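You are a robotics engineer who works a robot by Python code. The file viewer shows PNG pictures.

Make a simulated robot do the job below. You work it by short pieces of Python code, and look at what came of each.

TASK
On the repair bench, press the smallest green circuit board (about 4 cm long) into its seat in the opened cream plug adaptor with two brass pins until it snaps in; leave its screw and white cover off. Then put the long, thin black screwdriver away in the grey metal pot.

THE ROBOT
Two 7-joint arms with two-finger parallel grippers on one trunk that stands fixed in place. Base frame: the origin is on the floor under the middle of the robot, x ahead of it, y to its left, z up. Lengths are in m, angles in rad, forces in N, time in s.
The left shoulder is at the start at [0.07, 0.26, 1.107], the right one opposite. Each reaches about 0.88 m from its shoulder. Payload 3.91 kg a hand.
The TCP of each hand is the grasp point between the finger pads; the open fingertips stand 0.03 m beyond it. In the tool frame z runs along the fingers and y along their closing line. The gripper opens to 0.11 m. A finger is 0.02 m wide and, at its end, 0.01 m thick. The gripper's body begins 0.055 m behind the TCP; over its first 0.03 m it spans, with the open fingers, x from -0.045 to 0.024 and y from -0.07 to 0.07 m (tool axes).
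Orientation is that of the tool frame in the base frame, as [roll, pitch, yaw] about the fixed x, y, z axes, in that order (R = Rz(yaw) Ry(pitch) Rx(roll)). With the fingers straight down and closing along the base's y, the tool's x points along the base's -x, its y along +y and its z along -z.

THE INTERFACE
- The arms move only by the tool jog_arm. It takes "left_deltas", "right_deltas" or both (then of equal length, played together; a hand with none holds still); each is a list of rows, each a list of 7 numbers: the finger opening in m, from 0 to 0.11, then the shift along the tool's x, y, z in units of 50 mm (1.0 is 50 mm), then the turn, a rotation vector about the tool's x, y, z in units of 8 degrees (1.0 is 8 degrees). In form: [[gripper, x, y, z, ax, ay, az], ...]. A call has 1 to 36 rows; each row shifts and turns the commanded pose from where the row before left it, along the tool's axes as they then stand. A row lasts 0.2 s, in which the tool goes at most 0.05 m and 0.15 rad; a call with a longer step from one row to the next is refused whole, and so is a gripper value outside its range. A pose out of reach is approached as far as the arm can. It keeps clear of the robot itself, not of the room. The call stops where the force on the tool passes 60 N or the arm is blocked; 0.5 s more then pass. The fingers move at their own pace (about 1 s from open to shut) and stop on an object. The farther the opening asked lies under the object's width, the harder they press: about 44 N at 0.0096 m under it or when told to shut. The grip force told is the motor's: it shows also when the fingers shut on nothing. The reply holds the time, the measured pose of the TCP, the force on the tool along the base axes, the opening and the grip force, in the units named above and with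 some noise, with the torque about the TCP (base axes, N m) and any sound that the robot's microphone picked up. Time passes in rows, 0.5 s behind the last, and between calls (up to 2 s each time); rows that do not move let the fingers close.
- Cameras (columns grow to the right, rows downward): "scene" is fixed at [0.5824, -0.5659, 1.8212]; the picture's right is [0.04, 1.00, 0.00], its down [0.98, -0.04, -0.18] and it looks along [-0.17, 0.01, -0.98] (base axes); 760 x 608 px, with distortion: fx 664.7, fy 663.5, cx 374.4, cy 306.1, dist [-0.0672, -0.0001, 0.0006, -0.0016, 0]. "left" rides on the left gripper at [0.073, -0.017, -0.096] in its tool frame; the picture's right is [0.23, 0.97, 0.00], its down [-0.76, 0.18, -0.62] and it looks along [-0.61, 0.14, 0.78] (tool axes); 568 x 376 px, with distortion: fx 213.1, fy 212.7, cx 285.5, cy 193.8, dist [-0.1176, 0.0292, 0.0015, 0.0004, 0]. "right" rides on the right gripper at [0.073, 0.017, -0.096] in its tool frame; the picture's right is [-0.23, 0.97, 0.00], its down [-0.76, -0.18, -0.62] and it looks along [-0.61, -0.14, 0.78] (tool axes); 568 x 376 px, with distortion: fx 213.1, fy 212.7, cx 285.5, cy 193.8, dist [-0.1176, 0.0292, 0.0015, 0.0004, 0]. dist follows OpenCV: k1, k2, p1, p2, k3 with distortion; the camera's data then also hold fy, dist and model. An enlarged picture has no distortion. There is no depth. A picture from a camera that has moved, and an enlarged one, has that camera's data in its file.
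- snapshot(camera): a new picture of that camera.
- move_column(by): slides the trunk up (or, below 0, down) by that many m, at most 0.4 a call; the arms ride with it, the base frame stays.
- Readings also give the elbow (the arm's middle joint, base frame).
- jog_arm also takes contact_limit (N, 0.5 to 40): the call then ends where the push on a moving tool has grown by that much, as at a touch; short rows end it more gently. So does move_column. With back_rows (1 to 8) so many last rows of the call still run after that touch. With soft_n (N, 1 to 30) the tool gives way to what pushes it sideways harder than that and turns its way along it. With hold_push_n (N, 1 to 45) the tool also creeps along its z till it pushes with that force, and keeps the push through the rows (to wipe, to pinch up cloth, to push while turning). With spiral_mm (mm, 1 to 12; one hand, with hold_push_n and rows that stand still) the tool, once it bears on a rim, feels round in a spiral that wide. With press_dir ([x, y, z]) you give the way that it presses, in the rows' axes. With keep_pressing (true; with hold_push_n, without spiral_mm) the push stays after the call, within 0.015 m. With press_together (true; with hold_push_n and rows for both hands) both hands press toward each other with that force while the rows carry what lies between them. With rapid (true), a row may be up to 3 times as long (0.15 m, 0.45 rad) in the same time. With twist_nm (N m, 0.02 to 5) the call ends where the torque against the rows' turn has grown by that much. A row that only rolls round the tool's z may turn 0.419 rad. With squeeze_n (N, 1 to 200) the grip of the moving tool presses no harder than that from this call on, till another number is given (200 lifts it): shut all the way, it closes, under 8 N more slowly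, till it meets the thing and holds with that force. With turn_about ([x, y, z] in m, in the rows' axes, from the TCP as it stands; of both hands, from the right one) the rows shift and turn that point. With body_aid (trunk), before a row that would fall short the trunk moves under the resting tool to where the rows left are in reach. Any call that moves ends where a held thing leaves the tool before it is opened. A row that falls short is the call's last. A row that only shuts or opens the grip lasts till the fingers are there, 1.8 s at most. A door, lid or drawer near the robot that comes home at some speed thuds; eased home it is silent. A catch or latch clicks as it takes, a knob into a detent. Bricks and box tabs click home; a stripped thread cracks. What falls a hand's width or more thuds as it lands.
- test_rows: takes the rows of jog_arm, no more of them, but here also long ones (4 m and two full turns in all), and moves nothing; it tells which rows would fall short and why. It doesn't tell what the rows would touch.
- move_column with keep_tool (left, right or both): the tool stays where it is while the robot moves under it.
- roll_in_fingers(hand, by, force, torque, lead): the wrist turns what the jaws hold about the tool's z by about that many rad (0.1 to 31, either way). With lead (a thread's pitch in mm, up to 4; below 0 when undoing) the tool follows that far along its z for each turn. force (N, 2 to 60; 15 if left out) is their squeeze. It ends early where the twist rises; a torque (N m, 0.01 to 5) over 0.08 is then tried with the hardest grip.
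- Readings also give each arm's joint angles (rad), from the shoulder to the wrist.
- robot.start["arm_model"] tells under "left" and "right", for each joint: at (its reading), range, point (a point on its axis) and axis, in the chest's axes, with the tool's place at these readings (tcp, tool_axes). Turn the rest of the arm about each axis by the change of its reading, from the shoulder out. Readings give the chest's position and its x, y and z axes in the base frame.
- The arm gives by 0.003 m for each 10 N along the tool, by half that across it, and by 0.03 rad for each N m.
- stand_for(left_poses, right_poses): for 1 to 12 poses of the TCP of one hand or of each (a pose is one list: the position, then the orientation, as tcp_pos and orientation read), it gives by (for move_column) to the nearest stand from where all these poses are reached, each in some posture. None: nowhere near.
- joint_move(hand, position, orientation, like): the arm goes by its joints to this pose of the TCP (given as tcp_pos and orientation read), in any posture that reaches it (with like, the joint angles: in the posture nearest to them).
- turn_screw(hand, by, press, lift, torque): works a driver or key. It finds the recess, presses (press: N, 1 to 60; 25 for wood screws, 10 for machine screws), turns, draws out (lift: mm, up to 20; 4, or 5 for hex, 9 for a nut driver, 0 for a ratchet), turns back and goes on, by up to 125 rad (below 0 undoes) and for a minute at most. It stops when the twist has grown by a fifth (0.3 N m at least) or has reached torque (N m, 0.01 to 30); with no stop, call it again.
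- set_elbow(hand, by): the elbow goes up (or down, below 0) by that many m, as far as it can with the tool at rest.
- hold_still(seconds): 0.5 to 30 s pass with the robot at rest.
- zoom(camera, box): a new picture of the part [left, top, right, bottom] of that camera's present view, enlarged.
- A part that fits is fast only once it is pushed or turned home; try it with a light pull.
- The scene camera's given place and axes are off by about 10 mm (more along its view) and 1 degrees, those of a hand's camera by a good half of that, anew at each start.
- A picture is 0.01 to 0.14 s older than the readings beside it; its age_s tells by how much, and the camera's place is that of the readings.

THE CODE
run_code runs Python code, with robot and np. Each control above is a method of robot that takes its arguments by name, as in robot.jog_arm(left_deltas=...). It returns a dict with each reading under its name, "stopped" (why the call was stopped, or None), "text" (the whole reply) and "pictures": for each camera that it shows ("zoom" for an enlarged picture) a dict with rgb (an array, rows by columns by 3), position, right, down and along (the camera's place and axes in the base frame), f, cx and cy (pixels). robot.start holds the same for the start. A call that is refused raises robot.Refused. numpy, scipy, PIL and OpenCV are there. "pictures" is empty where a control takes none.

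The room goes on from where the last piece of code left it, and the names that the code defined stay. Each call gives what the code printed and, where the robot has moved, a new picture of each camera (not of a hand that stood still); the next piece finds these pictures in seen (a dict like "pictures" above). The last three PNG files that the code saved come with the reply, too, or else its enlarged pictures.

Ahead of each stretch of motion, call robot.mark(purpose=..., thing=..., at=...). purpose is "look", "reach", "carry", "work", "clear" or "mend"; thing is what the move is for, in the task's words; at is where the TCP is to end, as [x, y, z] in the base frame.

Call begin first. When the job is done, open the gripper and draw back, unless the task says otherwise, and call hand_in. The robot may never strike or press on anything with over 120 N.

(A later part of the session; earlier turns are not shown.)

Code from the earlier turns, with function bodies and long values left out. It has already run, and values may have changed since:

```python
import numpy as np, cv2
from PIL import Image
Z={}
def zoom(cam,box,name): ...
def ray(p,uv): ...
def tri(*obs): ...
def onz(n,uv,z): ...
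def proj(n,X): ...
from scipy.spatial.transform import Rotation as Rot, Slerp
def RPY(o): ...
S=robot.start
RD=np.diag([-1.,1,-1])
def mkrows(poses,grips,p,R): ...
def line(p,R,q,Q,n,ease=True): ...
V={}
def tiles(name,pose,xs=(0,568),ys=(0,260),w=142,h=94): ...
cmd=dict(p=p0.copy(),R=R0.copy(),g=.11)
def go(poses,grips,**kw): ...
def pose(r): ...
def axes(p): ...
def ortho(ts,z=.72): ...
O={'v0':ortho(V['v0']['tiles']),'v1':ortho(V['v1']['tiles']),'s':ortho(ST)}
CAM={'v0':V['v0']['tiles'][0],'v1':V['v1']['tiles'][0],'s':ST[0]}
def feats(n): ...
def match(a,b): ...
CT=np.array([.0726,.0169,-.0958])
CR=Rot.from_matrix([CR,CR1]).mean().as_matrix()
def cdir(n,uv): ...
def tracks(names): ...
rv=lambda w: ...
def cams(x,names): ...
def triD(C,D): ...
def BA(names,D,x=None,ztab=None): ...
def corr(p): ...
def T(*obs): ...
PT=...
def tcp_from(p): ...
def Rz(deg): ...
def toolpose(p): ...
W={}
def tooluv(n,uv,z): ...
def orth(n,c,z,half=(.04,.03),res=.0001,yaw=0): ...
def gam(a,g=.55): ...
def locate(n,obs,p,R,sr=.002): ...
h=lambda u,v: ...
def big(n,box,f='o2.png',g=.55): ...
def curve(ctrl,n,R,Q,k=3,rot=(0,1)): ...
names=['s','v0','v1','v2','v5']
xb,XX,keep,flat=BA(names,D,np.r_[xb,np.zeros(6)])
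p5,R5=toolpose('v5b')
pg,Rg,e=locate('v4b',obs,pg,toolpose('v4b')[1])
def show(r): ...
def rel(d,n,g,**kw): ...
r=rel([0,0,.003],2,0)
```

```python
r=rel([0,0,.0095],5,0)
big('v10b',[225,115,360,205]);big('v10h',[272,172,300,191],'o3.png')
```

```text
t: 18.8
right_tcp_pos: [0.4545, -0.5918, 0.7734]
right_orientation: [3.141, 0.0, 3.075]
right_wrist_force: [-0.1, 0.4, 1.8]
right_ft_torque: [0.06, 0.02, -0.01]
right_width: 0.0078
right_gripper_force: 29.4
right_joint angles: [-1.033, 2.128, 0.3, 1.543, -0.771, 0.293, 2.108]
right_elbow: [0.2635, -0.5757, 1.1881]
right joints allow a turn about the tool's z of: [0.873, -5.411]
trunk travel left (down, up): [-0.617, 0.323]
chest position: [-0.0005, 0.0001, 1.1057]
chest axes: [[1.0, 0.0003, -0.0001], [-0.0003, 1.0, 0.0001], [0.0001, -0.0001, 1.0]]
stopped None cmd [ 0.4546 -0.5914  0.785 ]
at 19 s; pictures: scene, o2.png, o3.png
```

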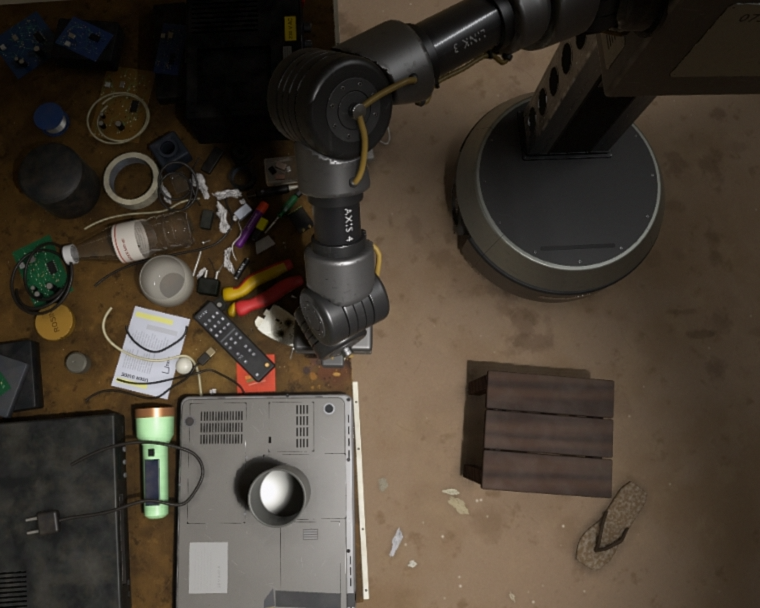

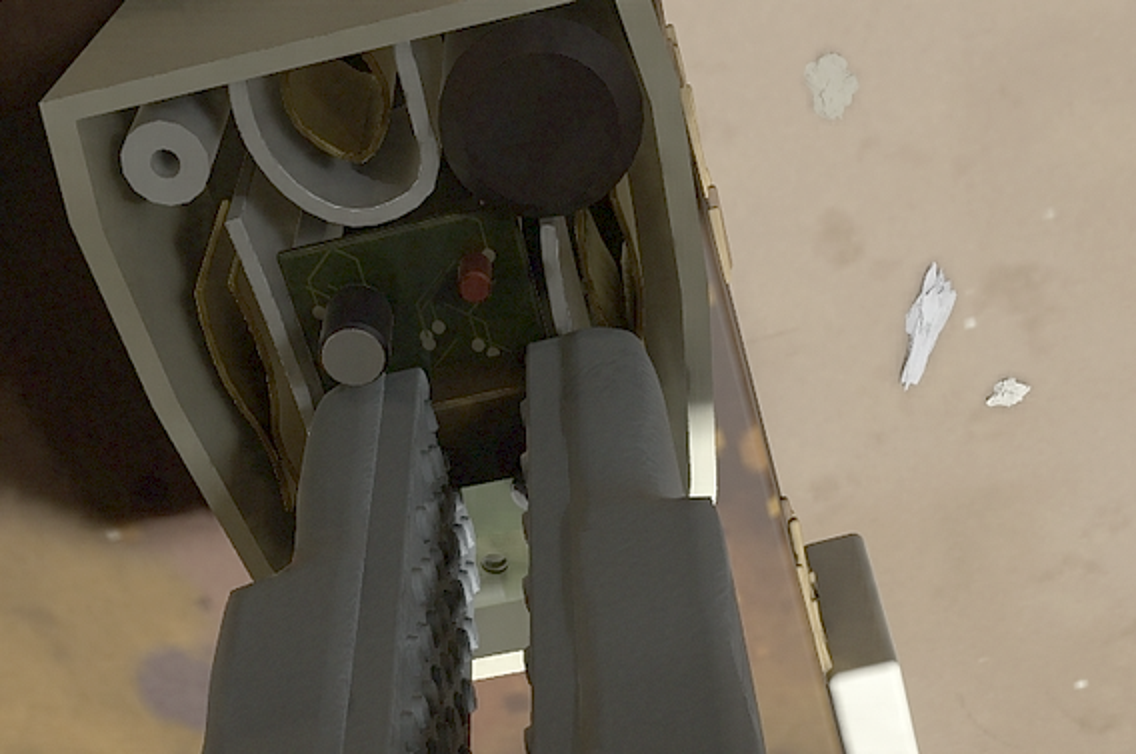

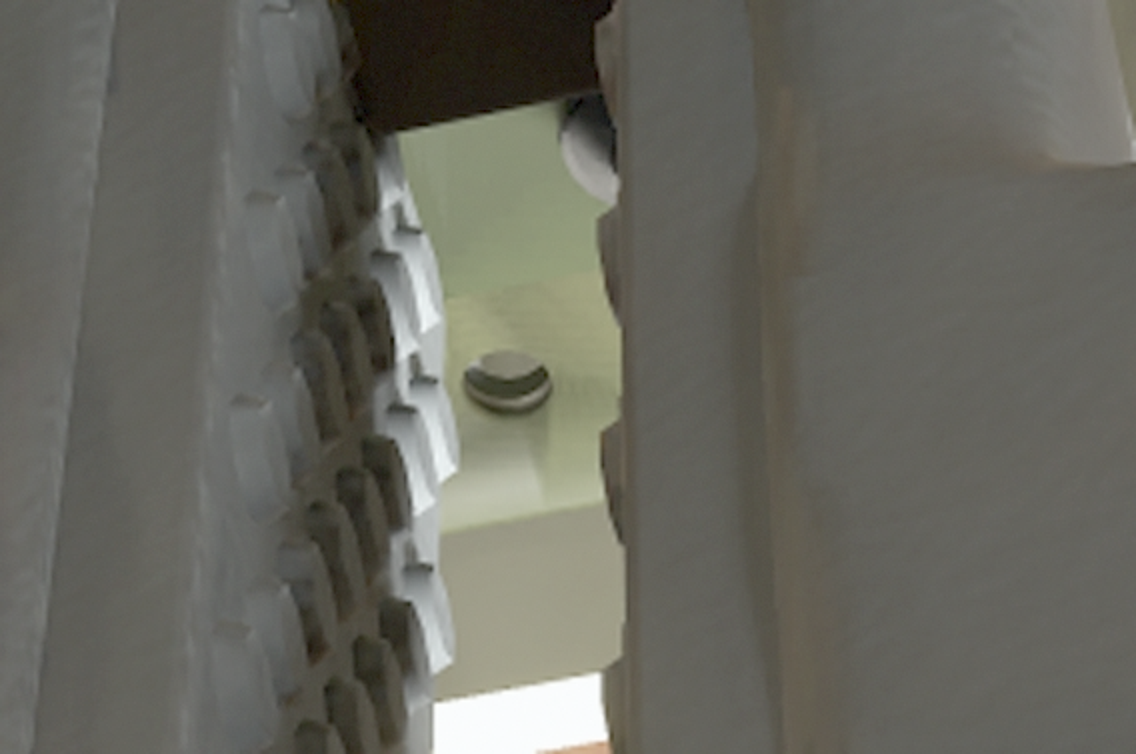

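```python
cmd['p']=np.array([.4546,-.5916,.7726])
robot.mark(purpose='mend',thing='smallest green circuit board',at=[.4546,-.5916,.7747])
a=cmd['p'].copy()
r=go([(a+[0,0,d],cmd['R']) for d in(.0009,.0009,.0009,.0021)],[0,.0122,.0122,.0122])
big('v11b',[225,115,360,205]);big('v11h',[272,172,300,191],'o3.png')
```

```text
t: 20.2
right_tcp_pos: [0.4541, -0.5926, 0.7754]
right_orientation: [3.141, 0.0, 3.075]
right_wrist_force: [-0.6, 0.3, 0.2]
right_ft_torque: [-0.01, 0.02, 0.02]
right_width: 0.0118
right_gripper_force: 0.0
right_joint angles: [-1.028, 2.128, 0.298, 1.545, -0.775, 0.293, 2.108]
right_elbow: [0.2643, -0.5792, 1.1877]
right joints allow a turn about the tool's z of: [0.873, -5.411]
trunk travel left (down, up): [-0.617, 0.323]
chest position: [-0.0005, 0.0, 1.1058]
chest axes: [[1.0, 0.0, -0.0001], [0.0, 1.0, 0.0003], [0.0001, -0.0003, 1.0]]
stopped None cmd [ 0.4546 -0.5916  0.7747]
at 20 s; pictures: scene, right, o2.png, o3.png
```

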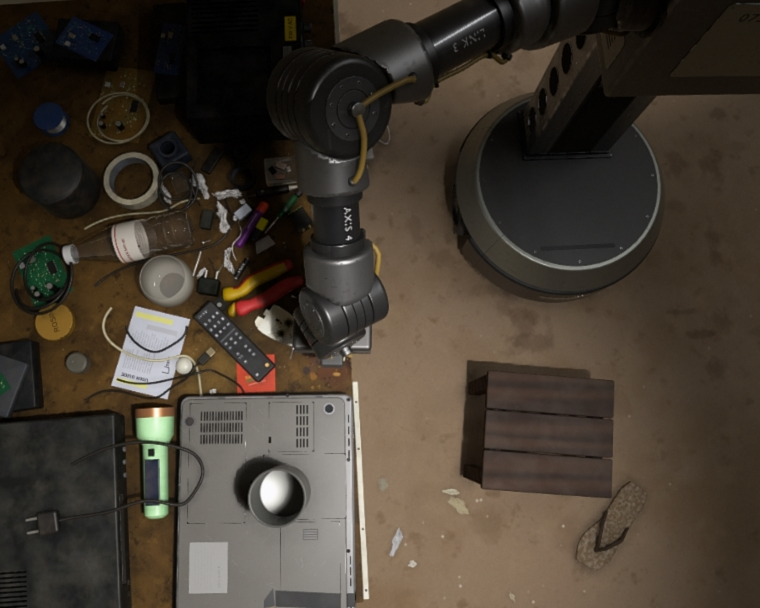

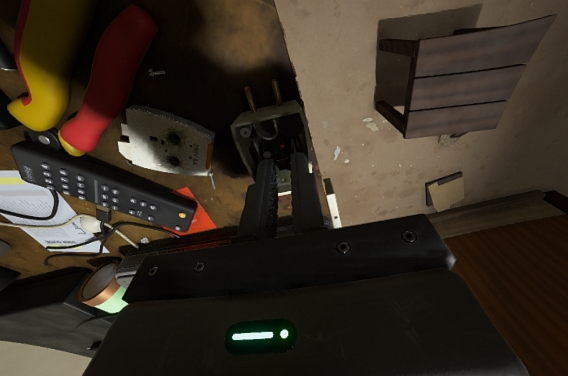

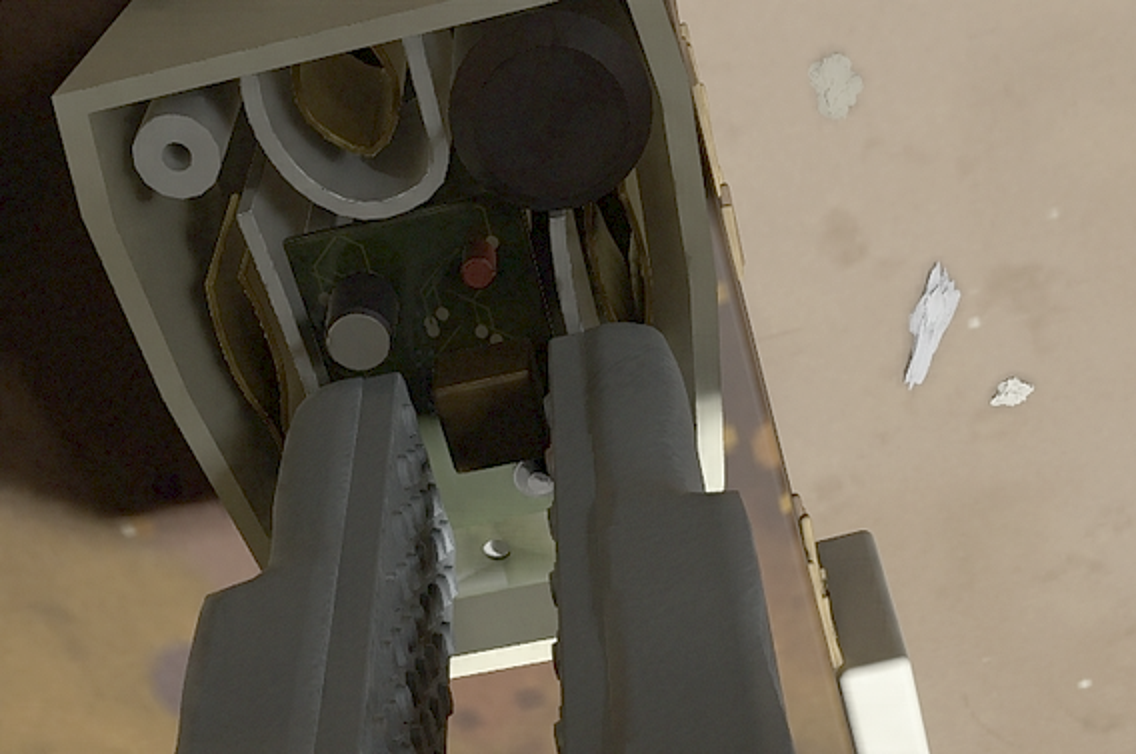

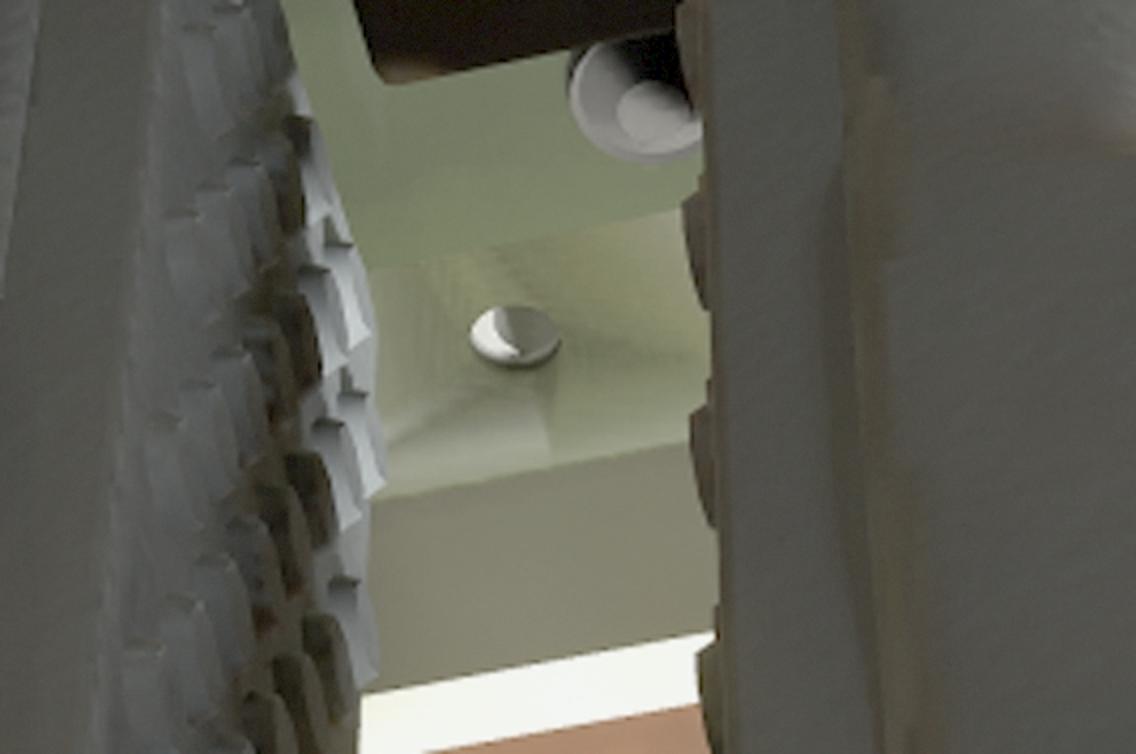

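```python
obs=[(W['aTL'],h(52,97)),(W['boss2'],h(177,155)),(W['ribL0'],h(245,214)),(W['ribR0'],h(557,217))]
p11,R11,e=locate('v11b',obs,cmd['p'],R5,sr=.002);print(p11,Rot.from_matrix(R11@RD.T).as_rotvec(),e)
def onz_pose(n,uv,z,p,R):
    o=p+R@(CT+xb[:3]);d=R@CR@rv(xb[3:6])@cdir(n,uv);return o+d*(z-o[2])/d[2]
print('hole',onz_pose('v11b',h(496,549),.7395,p11,R11),'bTL',onz_pose('v11b',h(284,240),.7395,p11,R11),'boss',W['boss'])
obs=[(W['bTL'],h(284,240)),(W['cap'],h(358,341)),(W['led'],h(479,273)),(W['hole'],h(496,549)),(W['tBL'],h(457,472)),(W['tTL'],h(436,392)),(W['tTR'],h(529,371))]
q,Rq,e=locate('v11b',obs,pg,Rg,sr=.002);print(q,pg,e,Rot.from_matrix(Rq@RD.T).as_rotvec())
```

```text
[ 0.4545 -0.5926  0.7744] [ 0.0005  0.0037 -0.0686] 0.7664523580397375
hole [ 0.468  -0.5972  0.7395] bTL [ 0.4316 -0.6051  0.7395] boss [ 0.4683 -0.5965  0.7386]
[ 0.336  -0.6054  0.756 ] [ 0.3363 -0.6052  0.7528] 2.197845687632406 [-0.0011 -0.0026  0.0034]
at 20 s; pictures: none, as the robot has not moved
```

```python
a=cmd['p'].copy()
robot.mark(purpose='mend',thing='smallest green circuit board',at=list(a+[.0002,.0007,-.0008]))
r=go([(a+d,cmd['R']) for d in np.array([[0,0,-.001],[0,0,-.001],[0,0,-.001],[0,0,-.001],[.0002,.0007,-.0006]])],[.0122,.0122,0,0,0],squeeze_n=40)
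big('v12b',[225,115,360,205]);big('v12h',[272,172,300,191],'o3.png')
```

```text
t: 21.7
right_tcp_pos: [0.4544, -0.594, 0.7733]
right_orientation: [3.141, 0.0, 3.075]
right_wrist_force: [-0.1, 0.3, -0.7]
right_ft_torque: [0.0, -0.05, -0.02]
right_width: 0.0077
right_gripper_force: 43.8
right_joint angles: [-1.03, 2.128, 0.298, 1.541, -0.775, 0.295, 2.107]
right_elbow: [0.2632, -0.575, 1.1869]
right joints allow a turn about the tool's z of: [0.873, -5.411]
trunk travel left (down, up): [-0.617, 0.323]
chest position: [-0.0004, -0.0002, 1.1058]
chest axes: [[1.0, 0.0, -0.0002], [0.0, 1.0, 0.0004], [0.0002, -0.0004, 1.0]]
heard: snap
stopped None cmd [ 0.4548 -0.5909  0.7741]
at 22 s; pictures: scene, right, o2.png, o3.png
```

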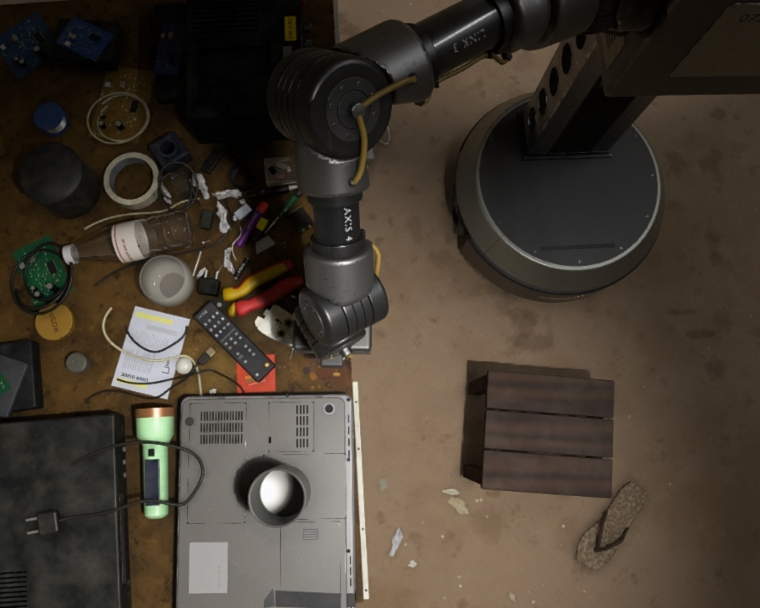

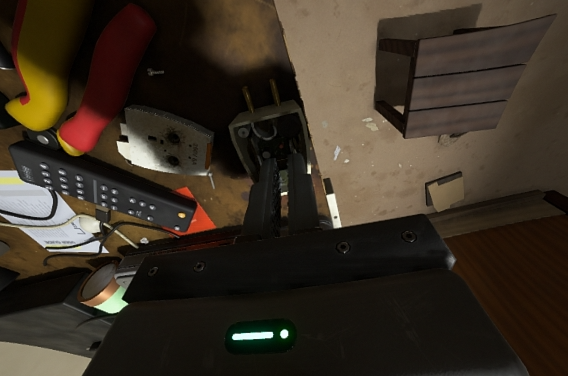

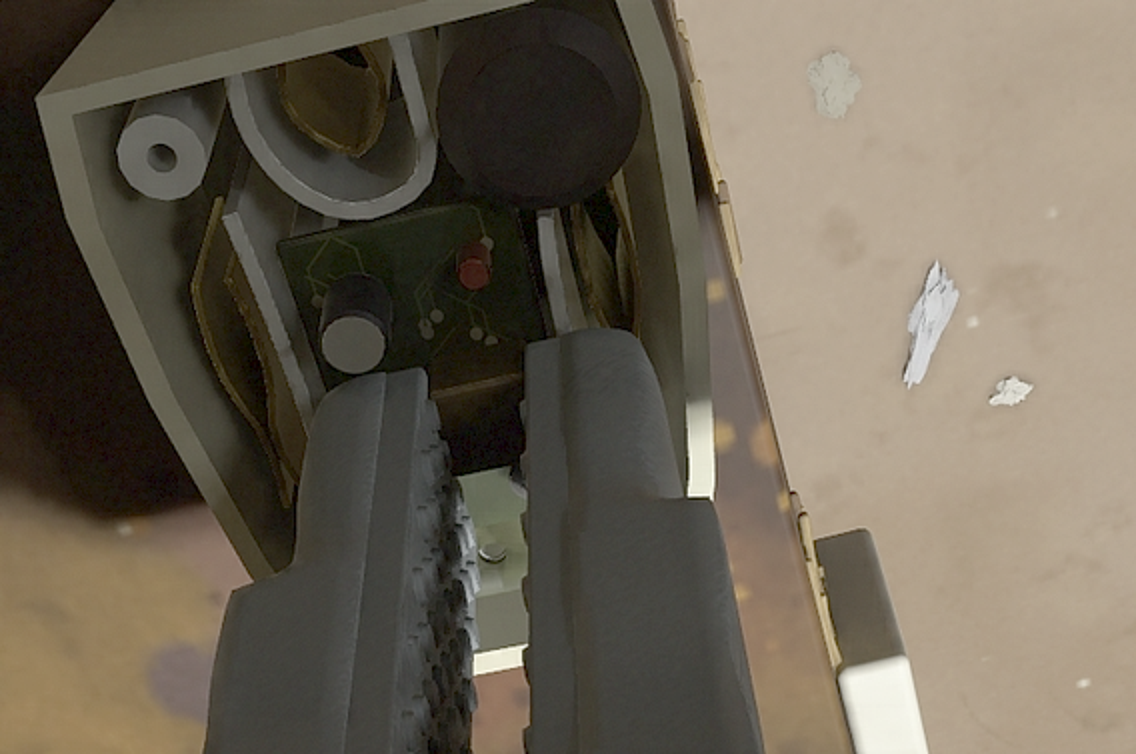

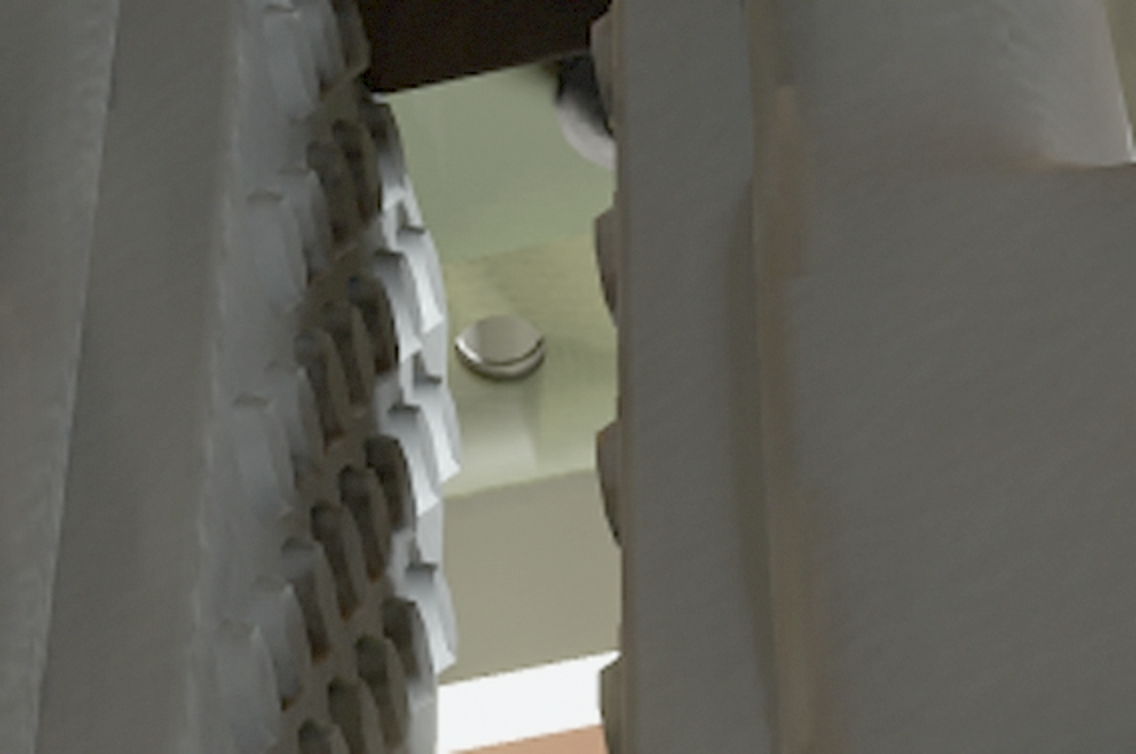

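```python
robot.mark(purpose='work',thing='smallest green circuit board',at=list(cmd['p']+[0,0,.0025]))
r=rel([0,0,.0025],3,0,contact_limit=3)
big('v13b',[225,115,360,205]);big('v13h',[272,172,300,191],'o3.png')
```

```text
t: 22.5
right_tcp_pos: [0.4555, -0.5934, 0.7774]
right_orientation: [3.141, 0.0, 3.075]
right_wrist_force: [0.7, -0.1, -0.1]
right_ft_torque: [0.04, -0.02, 0.05]
right_width: 0.0077
right_gripper_force: 44.3
right_joint angles: [-1.025, 2.128, 0.298, 1.545, -0.778, 0.297, 2.107]
right_elbow: [0.263, -0.5768, 1.1874]
right joints allow a turn about the tool's z of: [0.873, -5.411]
trunk travel left (down, up): [-0.617, 0.323]
chest position: [-0.0004, -0.0001, 1.1059]
chest axes: [[1.0, 0.0, -0.0002], [0.0, 1.0, 0.0003], [0.0002, -0.0003, 1.0]]
stopped None cmd [ 0.4548 -0.5909  0.7766]
at 23 s; pictures: scene, o2.png, o3.png
```

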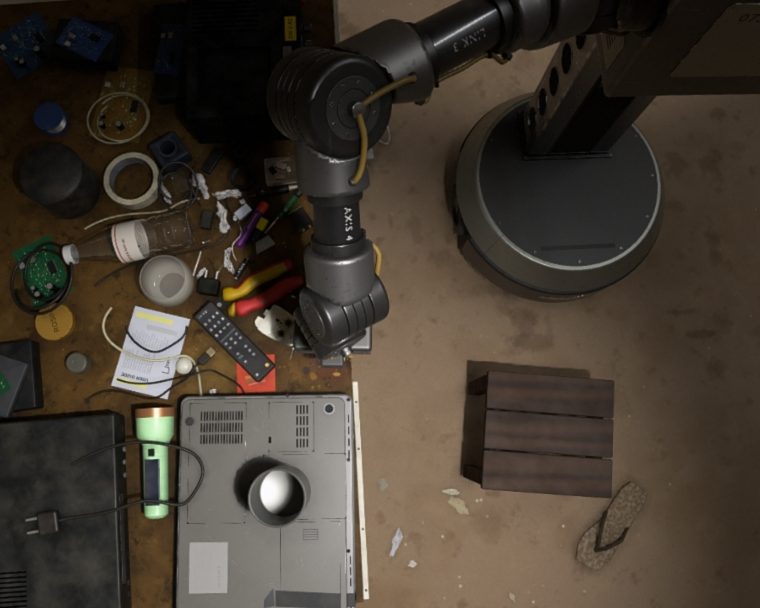

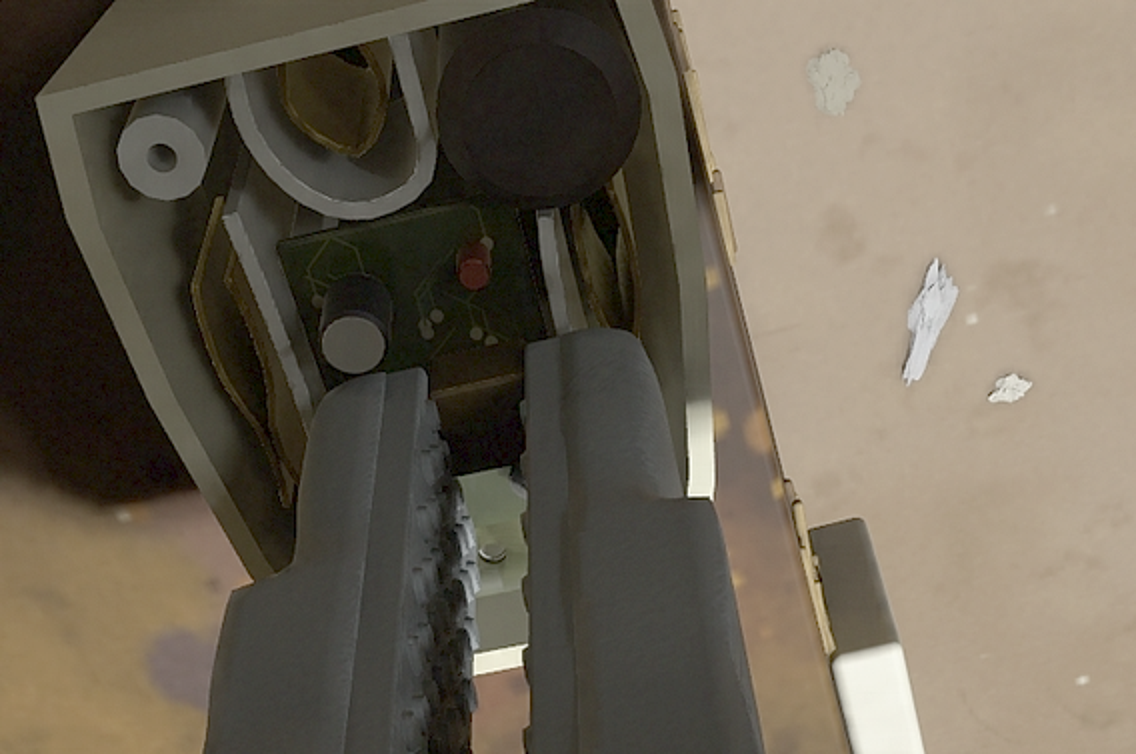

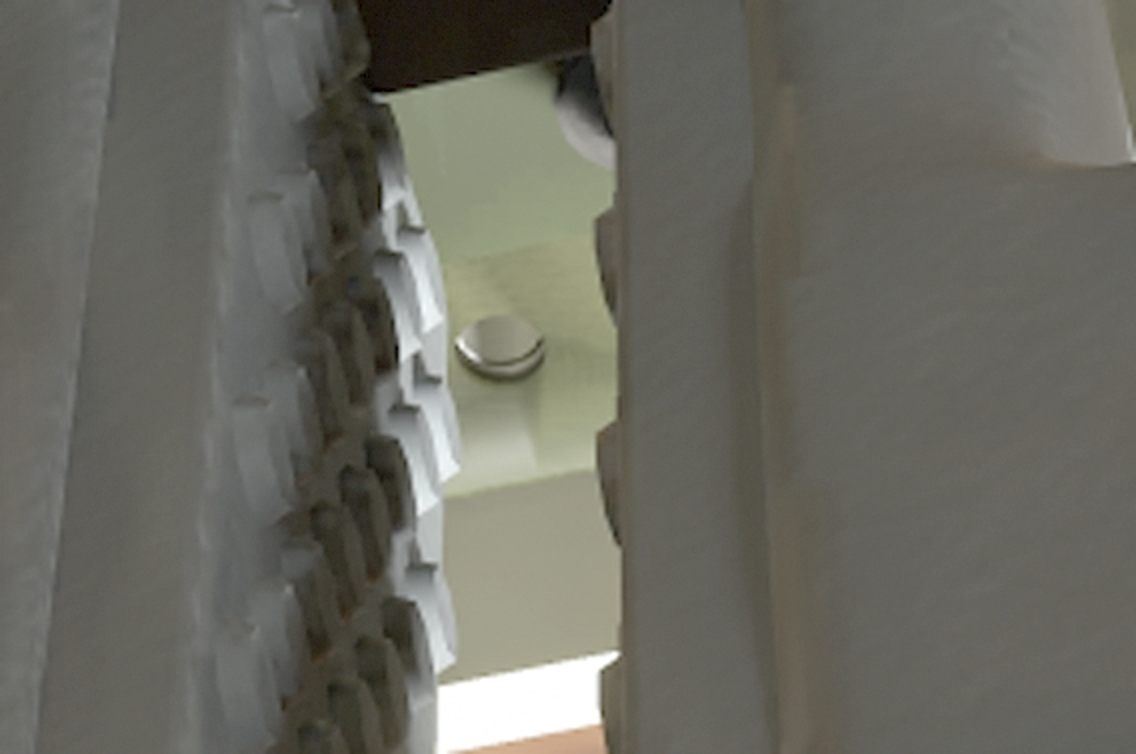

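```python
for k,uv in dict(tip=(438,90),front=(447,254),wL=(429,320),wR=(470,320),rL=(436,425),rR=(472,425),rear=(455,436),end=(456,472)).items(): print(k,onz(corr('z2'),uv,.726))
print(T(('z2',(455,437)),('v2s',(257,312))))
for uv in[(255,315),(487,310),(371,193),(371,432),(262,315),(480,310)]: print('rim',onz(corr('z3'),uv,.858))
print('laptop',T(('z3',(316,139)),('r2',(238,100))),T(('z3',(503,457)),('r2',(396,224))))
for uv in[(304,285),(400,387),(505,285),(400,179)]: print('bot',onz(corr('z3'),uv,.752))
print(names); k=keep&(XX[:,0]>.56)&(XX[:,1]>-.84); print(np.median(XX[k,2]))
zoom('scene',[170,0,400,190],'tv')
Image.fromarray(gam(Z['tv']['rgb'],.45)).save('o.png')
Image.fromarray(gam(S['pictures']['scene']['rgb'][0:300,100:420],.45)).resize((960,900),Image.BICUBIC).save('o2.png')
```

```text
tip [ 0.1649 -0.5853  0.726 ]
front [ 0.2283 -0.5846  0.726 ]
wL [ 0.2531 -0.5921  0.726 ]
wR [ 0.2537 -0.5772  0.726 ]
rL [ 0.2927 -0.5911  0.726 ]
rR [ 0.2932 -0.5781  0.726 ]
rear [ 0.2971 -0.5844  0.726 ]
end [ 0.3105 -0.5846  0.726 ]
(array([ 0.2985, -0.5845,  0.73  ]), [0.2, 0.2])
rim [ 0.6766 -0.7173  0.858 ]
rim [ 0.6792 -0.6371  0.858 ]
rim [ 0.6375 -0.6763  0.858 ]
rim [ 0.7176 -0.6782  0.858 ]
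rim [ 0.6767 -0.7149  0.858 ]
rim [ 0.6791 -0.6395  0.858 ]
laptop (array([ 0.6212, -0.7079,  0.7613]), [0.7, 0.7]) (array([ 0.7423, -0.6403,  0.7617]), [0.0, 0.0])
bot [ 0.6759 -0.7155  0.752 ]
bot [ 0.7158 -0.6796  0.752 ]
bot [ 0.6801 -0.6381  0.752 ]
bot [ 0.638  -0.6775  0.752 ]
['s', 'v0', 'v1', 'v2', 'v5']
0.757517236511879
tv (607, 760, 3) {'position': array([ 0.5824, -0.5659,  1.8212]), 'right': array([0.0426, 0.9991, 0.    ]), 'down': array([ 0.9836, -0.042 , -0.1752]), 'along': array([-0.175 ,  0.0075, -0.9845]), 'f': 2049.0, 'cx': 660.7, 'cy': 966.1, 'age_s': 0.1}
at 23 s; pictures: tv.png, o.png, o2.png
```

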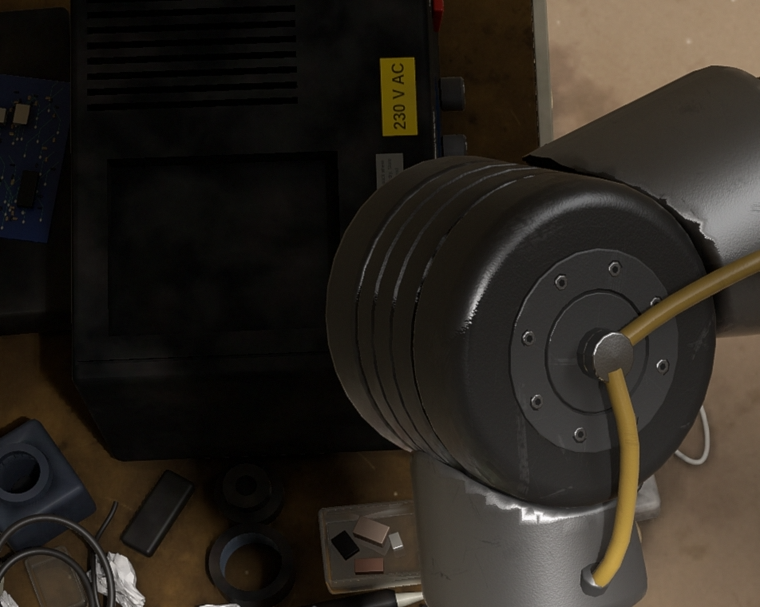

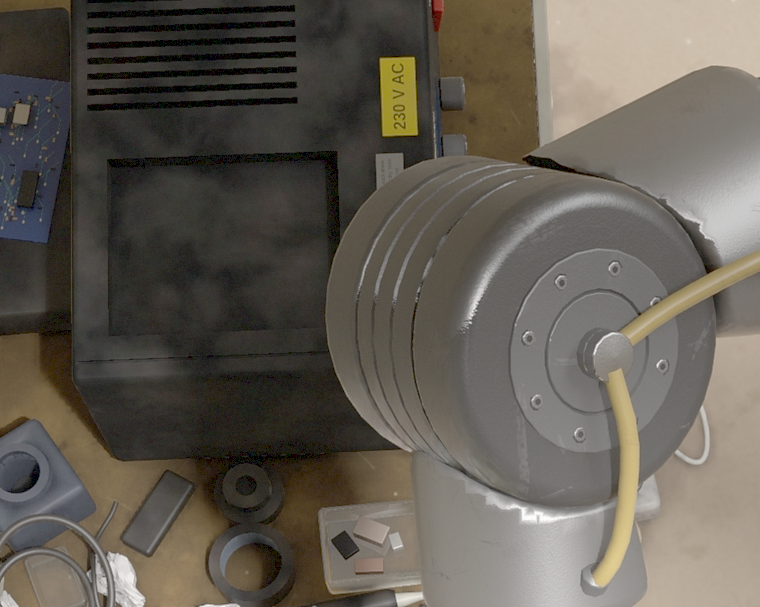

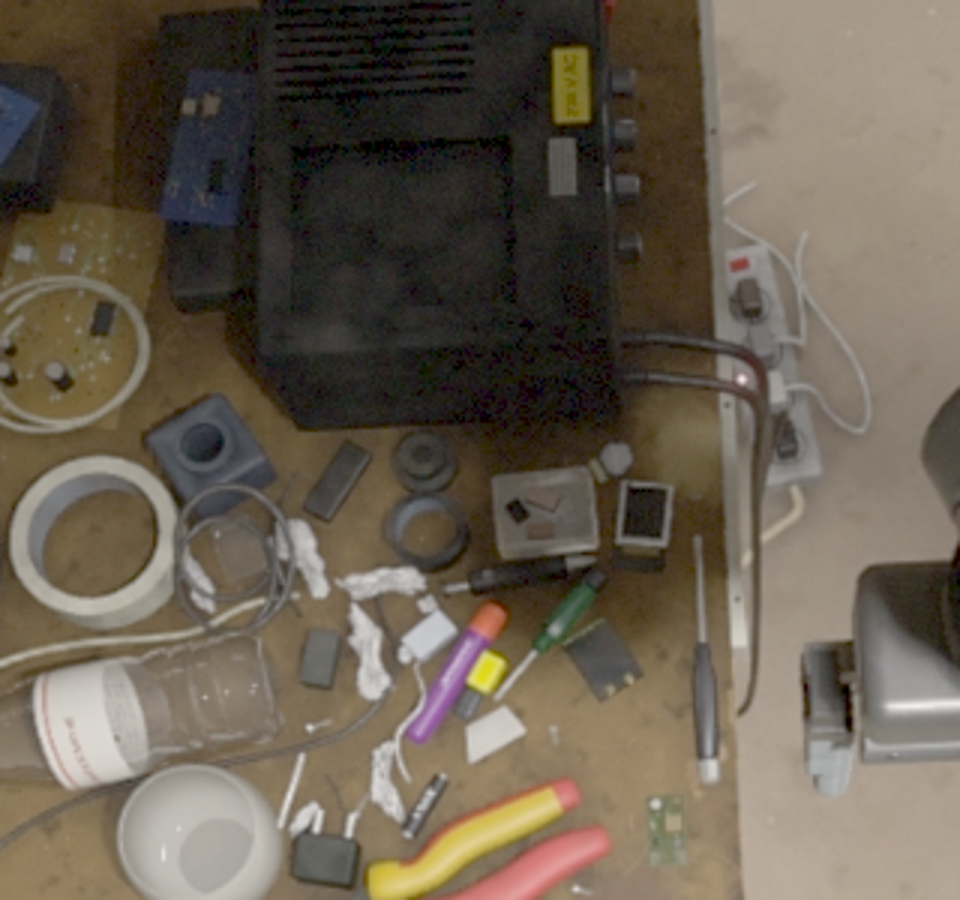

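```python
def Ry(deg): return Rot.from_euler('y',deg,degrees=True).as_matrix()
cmd['p']=np.array([.4548,-.5925,.7766])
POT=np.array([.6777,-.6773,0]);TIP=np.array([.165,-.5852,.726])
def plan(tilt,az,lean):
    Rp=Rz(.3)@Ry(tilt)@RD
    ft=np.array([.282,-.5846,.7205+.01*np.sin(np.radians(tilt))]);pp=ft-.03*Rp[:,2]
    tipT=Rp.T@(TIP-pp);Rq=Rz(az)@Ry(tilt-(90-lean))@RD;u=Rz(az)[:,0]
    hi=POT-.012*u+[0,0,.885]-Rq@tipT;lo=POT-.030*u+[0,0,.761]-Rq@tipT
    return pp,Rp,hi,lo,Rq,tipT
for tilt in(0,12):
  for az in(0,-15,-35):
    pp,Rp,hi,lo,Rq,tipT=plan(tilt,az,24)
    ps=[(cmd['p']+[0,0,.04],cmd['R']),(pp+[0,0,.04],Rp),(pp,Rp)]+curve([pp,pp+[0,0,.1],hi+[-.15,0,.04],hi],14,Rp,Rq,rot=(.12,1))+[((hi+lo)/2,Rq),(lo,Rq)]
    print(tilt,az,pp,hi,lo,Rq[:,2],robot.test_rows(right_deltas=mkrows(ps,[0]*len(ps),cmd['p'],cmd['R']))['text'])
```

```text
0 0 [ 0.282  -0.5846  0.7505] [ 0.6909 -0.6773  1.0019] [ 0.6729 -0.6773  0.8779] [ 0.9135  0.     -0.4067] right hand would fall short: row 19 (row 19: joint 1 at its end (1 is at the shoulder); short by 0.034 m and 0.0 rad; another posture of the arm reaches the last pose; with body_aid the robot looks for a place from which the rows are in reach)
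0 -15 [ 0.282  -0.5846  0.7505] [ 0.6905 -0.6807  1.0019] [ 0.6731 -0.6761  0.8779] [ 0.8824 -0.2364 -0.4067] every row is in reach
0 -35 [ 0.282  -0.5846  0.7505] [ 0.6885 -0.6849  1.0019] [ 0.6738 -0.6746  0.8779] [ 0.7483 -0.524  -0.4067] every row is in reach
12 0 [ 0.2882 -0.5846  0.7519] [ 0.6921 -0.6773  1.0081] [ 0.6741 -0.6773  0.8841] [ 0.809   0.     -0.5878] every row is in reach
12 -15 [ 0.2882 -0.5846  0.7519] [ 0.6916 -0.6811  1.0081] [ 0.6743 -0.6764  0.8841] [ 0.7815 -0.2094 -0.5878] every row is in reach
12 -35 [ 0.2882 -0.5846  0.7519] [ 0.6895 -0.6856  1.0081] [ 0.6748 -0.6753  0.8841] [ 0.6627 -0.464  -0.5878] every row is in reach
at 23 s; pictures: scene
```

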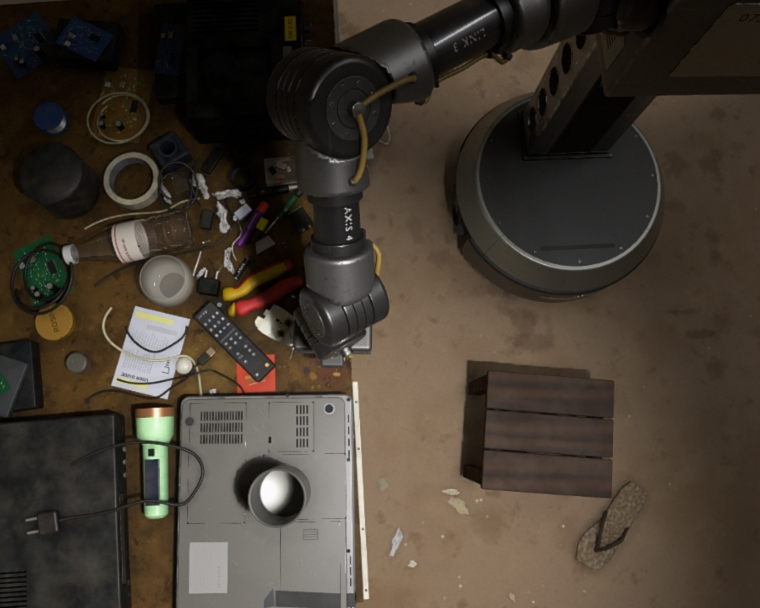

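```python
pp,Rp,hi,lo,Rq,tipT=plan(6,-22,24)
a=cmd['p'].copy()
robot.mark(purpose='work',thing='smallest green circuit board',at=list(a+[0,0,-.0035]))
r=rel([0,0,-.0035],3,0)
a=cmd['p'].copy()
robot.mark(purpose='clear',thing='smallest green circuit board',at=list(a+[0,0,.02]))
r=go([(a+[0,0,d],cmd['R']) for d in(0,.003,.01,.02)],[.0125,.0125,.0125,.016])
big('v14b',[225,85,360,205],'o3.png')
a=cmd['p'].copy();tgt=pp-.022*Rp[:,2]
if r['stopped'] is None:
    robot.mark(purpose='reach',thing='long, thin black screwdriver',at=list(tgt))
    r=go(curve([a,a+[-.02,0,.018],tgt+[.02,0,.04],tgt],10,cmd['R'],Rp),list(np.linspace(.02,.03,10)))
    big('v15b',[200,20,380,220])
    print(toolpose('v15b'))
```

```text
t: 23.3
right_tcp_pos: [0.4542, -0.5926, 0.7742]
right_orientation: [3.141, 0.0, 3.075]
right_wrist_force: [1.2, -0.4, 1.5]
right_ft_torque: [-0.02, 0.03, -0.01]
right_width: 0.0077
right_gripper_force: 44.1
right_joint angles: [-1.031, 2.128, 0.3, 1.545, -0.773, 0.291, 2.11]
right_elbow: [0.2624, -0.5758, 1.1869]
right joints allow a turn about the tool's z of: [0.873, -5.411]
trunk travel left (down, up): [-0.617, 0.323]
chest position: [-0.0004, 0.0, 1.1059]
chest axes: [[1.0, 0.0, -0.0002], [0.0, 1.0, 0.0003], [0.0002, -0.0003, 1.0]]
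stopped None cmd [ 0.4548 -0.5925  0.7731]
t: 25.1
right_tcp_pos: [0.4545, -0.5912, 0.7936]
right_orientation: [3.141, 0.0, 3.075]
right_wrist_force: [0.1, -0.4, -0.8]
right_ft_torque: [0.05, 0.02, 0.0]
right_width: 0.0156
right_gripper_force: 0.1
right_joint angles: [-0.967, 2.124, 0.284, 1.564, -0.815, 0.307, 2.101]
right_elbow: [0.2591, -0.5755, 1.2007]
right joints allow a turn about the tool's z of: [1.047, -5.411]
trunk travel left (down, up): [-0.617, 0.323]
chest position: [-0.0003, -0.0002, 1.1058]
chest axes: [[1.0, 0.0, -0.0003], [0.0, 1.0, 0.0004], [0.0003, -0.0004, 1.0]]
stopped None cmd [ 0.4548 -0.5925  0.7931]
t: 27.5
right_tcp_pos: [0.2867, -0.5849, 0.7719]
right_orientation: [-3.141, -0.104, -3.132]
right_wrist_force: [0.1, -0.8, -0.4]
right_ft_torque: [0.04, -0.02, -0.05]
right_width: 0.0295
right_gripper_force: 0.1
right_joint angles: [-0.344, 1.785, -0.199, 1.963, -1.084, 0.028, 1.967]
right_elbow: [0.125, -0.6322, 1.1672]
right joints allow a turn about the tool's z of: [1.047, -5.061]
trunk travel left (down, up): [-0.617, 0.323]
chest position: [-0.0005, -0.0002, 1.1059]
chest axes: [[1.0, 0.0001, -0.0001], [-0.0001, 1.0, 0.0004], [0.0001, -0.0004, 1.0]]
stopped None cmd [ 0.2874 -0.5846  0.7733]
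(array([ 0.287 , -0.5831,  0.7726]), array([[-0.9944, -0.0094, -0.1054],
       [-0.0094,  1.    , -0.0009],
       [ 0.1054,  0.0001, -0.9944]]))
at 28 s; pictures: scene, right, o3.png, o2.png
```

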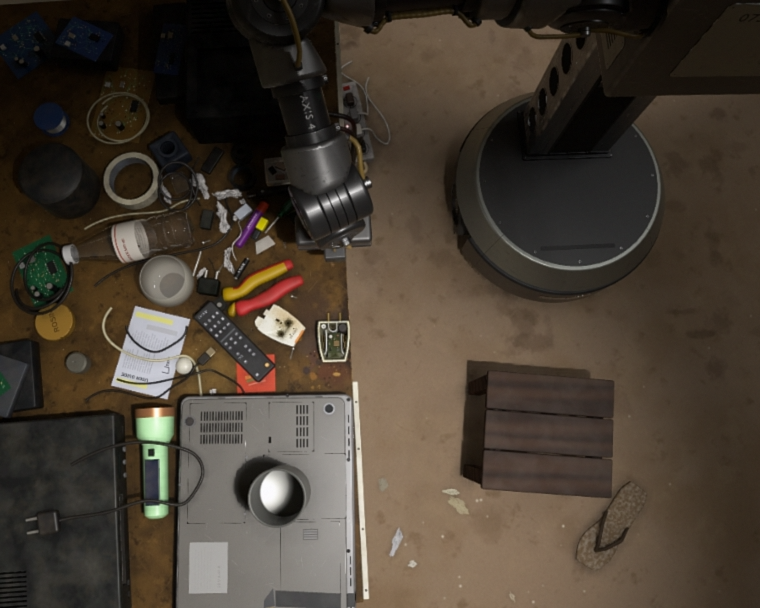

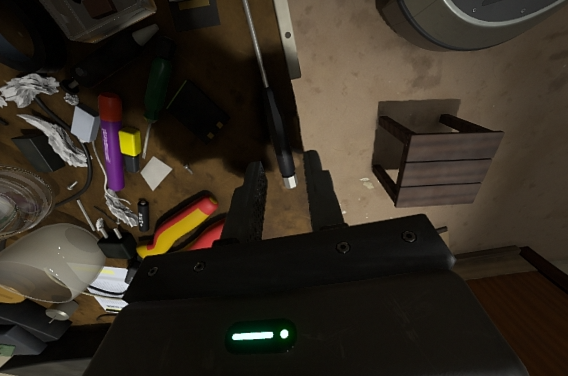

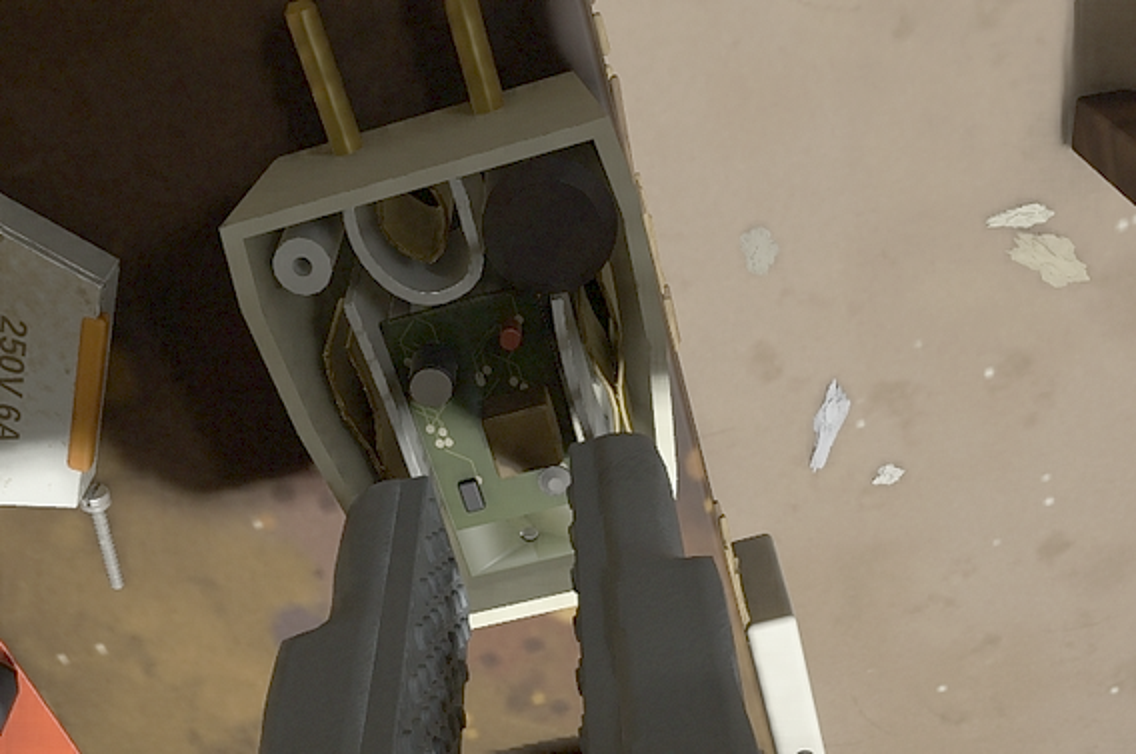

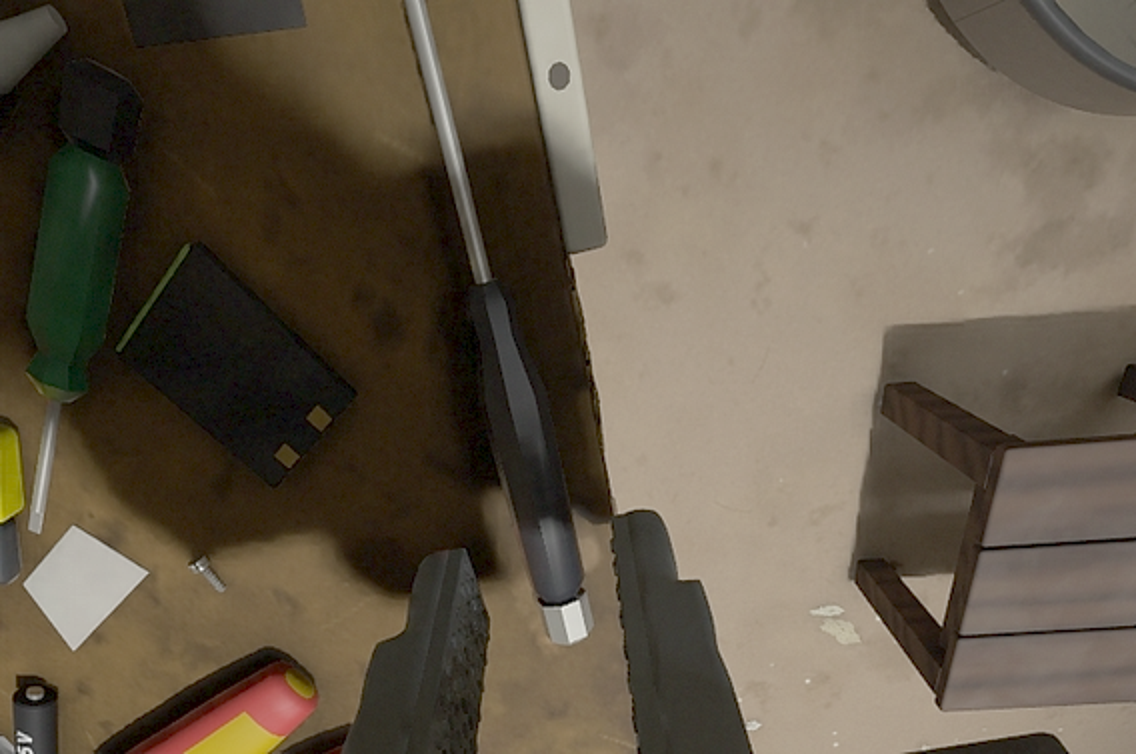

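```python
tiles('v15',pose(r));CAM['v15']=V['v15']['tiles'][0];O['v15']=ortho(V['v15']['tiles']);feats('v15')
names=['s','v0','v1','v2','v5','v15'];D=tracks(names);xb,XX,keep,flat=BA(names,D,np.r_[xb,np.zeros(6)])
p15,R15=toolpose('v15b');print(p15,R15)
for k,uv in dict(shaft=h(415,2),front=h(483,281),wL=h(490,420),wR=h(552,412),rL=h(534,580),rR=h(583,572),rear=h(562,599)).items(): print(k,onz(corr('v15b'),uv,.726))
print(T(('z2',(447,254)),('v15b',h(483,281))),onz(corr('z2'),(438,90),.726),T(*PT['pot']))
big('v15t',[215,0,305,60])
zoom('scene',[300,305,370,370],'z4b')
```

```text
v15 15
0 1559 0.00012498106952407668 [ 0.009   0.0032 -0.01   -0.0013 -0.0006  0.001   0.01    0.0008  0.72  ]
(np.int64(230), array([-0.0002,  0.0011,  0.7213])) 236
1 1500 0.00011634950019264598 [ 0.0086  0.0031 -0.0093 -0.001  -0.0006  0.0008  0.0099  0.0007  0.72  ]
(np.int64(219), array([-0.0007,  0.0019,  0.7217])) 229
2 1457 0.00011138693858688702 [ 0.0085  0.0031 -0.009  -0.0013 -0.0009  0.0009  0.0099  0.0006  0.7197]
(np.int64(220), array([-0.0014,  0.0004,  0.7206])) 226
3 1451 0.00010931860030284887 [ 0.0084  0.0031 -0.0088 -0.0014 -0.0009  0.0009  0.0099  0.0006  0.7195]
(np.int64(220), array([-0.0016,  0.0005,  0.7206])) 226
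4 1451 0.00011043308571807332 [ 0.0084  0.0031 -0.0088 -0.0013 -0.0008  0.0009  0.0099  0.0006  0.7195]
[[ 0.0087  0.0025 -0.0169  0.0264  0.0085 -0.0103]
 [ 0.0002  0.0002  0.0002  0.0004  0.     -0.0001]
 [-0.0008 -0.     -0.0006  0.      0.0003 -0.0003]
 [ 0.001   0.0009  0.0003 -0.0005 -0.0005  0.0005]
 [-0.0005 -0.      0.0004 -0.0013 -0.     -0.0011]
 [ 0.0002 -0.001  -0.0001  0.0014  0.0002  0.0007]]
[ 0.2871 -0.5839  0.7724] [[-0.9944 -0.0102 -0.1056]
 [-0.0103  0.9999  0.0004]
 [ 0.1056  0.0015 -0.9944]]
shaft [ 0.1865 -0.5847  0.726 ]
front [ 0.2283 -0.5847  0.726 ]
wL [ 0.2541 -0.5903  0.726 ]
wR [ 0.2553 -0.577   0.726 ]
rL [ 0.293  -0.5898  0.726 ]
rR [ 0.2934 -0.5778  0.726 ]
rear [ 0.2995 -0.5843  0.726 ]
(array([ 0.2283, -0.5843,  0.7271]), [0.3, 0.3]) [ 0.1646 -0.5847  0.726 ] (array([ 0.677 , -0.6778,  0.8586]), [0.5, 0.5])
z4b (607, 760, 3) {'position': array([ 0.5824, -0.5659,  1.8212]), 'right': array([0.0426, 0.9991, 0.    ]), 'down': array([ 0.9836, -0.042 , -0.1752]), 'along': array([-0.175 ,  0.0075, -0.9845]), 'f': 6187.2, 'cx': 746.9, 'cy': 10.2, 'age_s': 0.104}
at 28 s; pictures: o2.png, z4b.png
```

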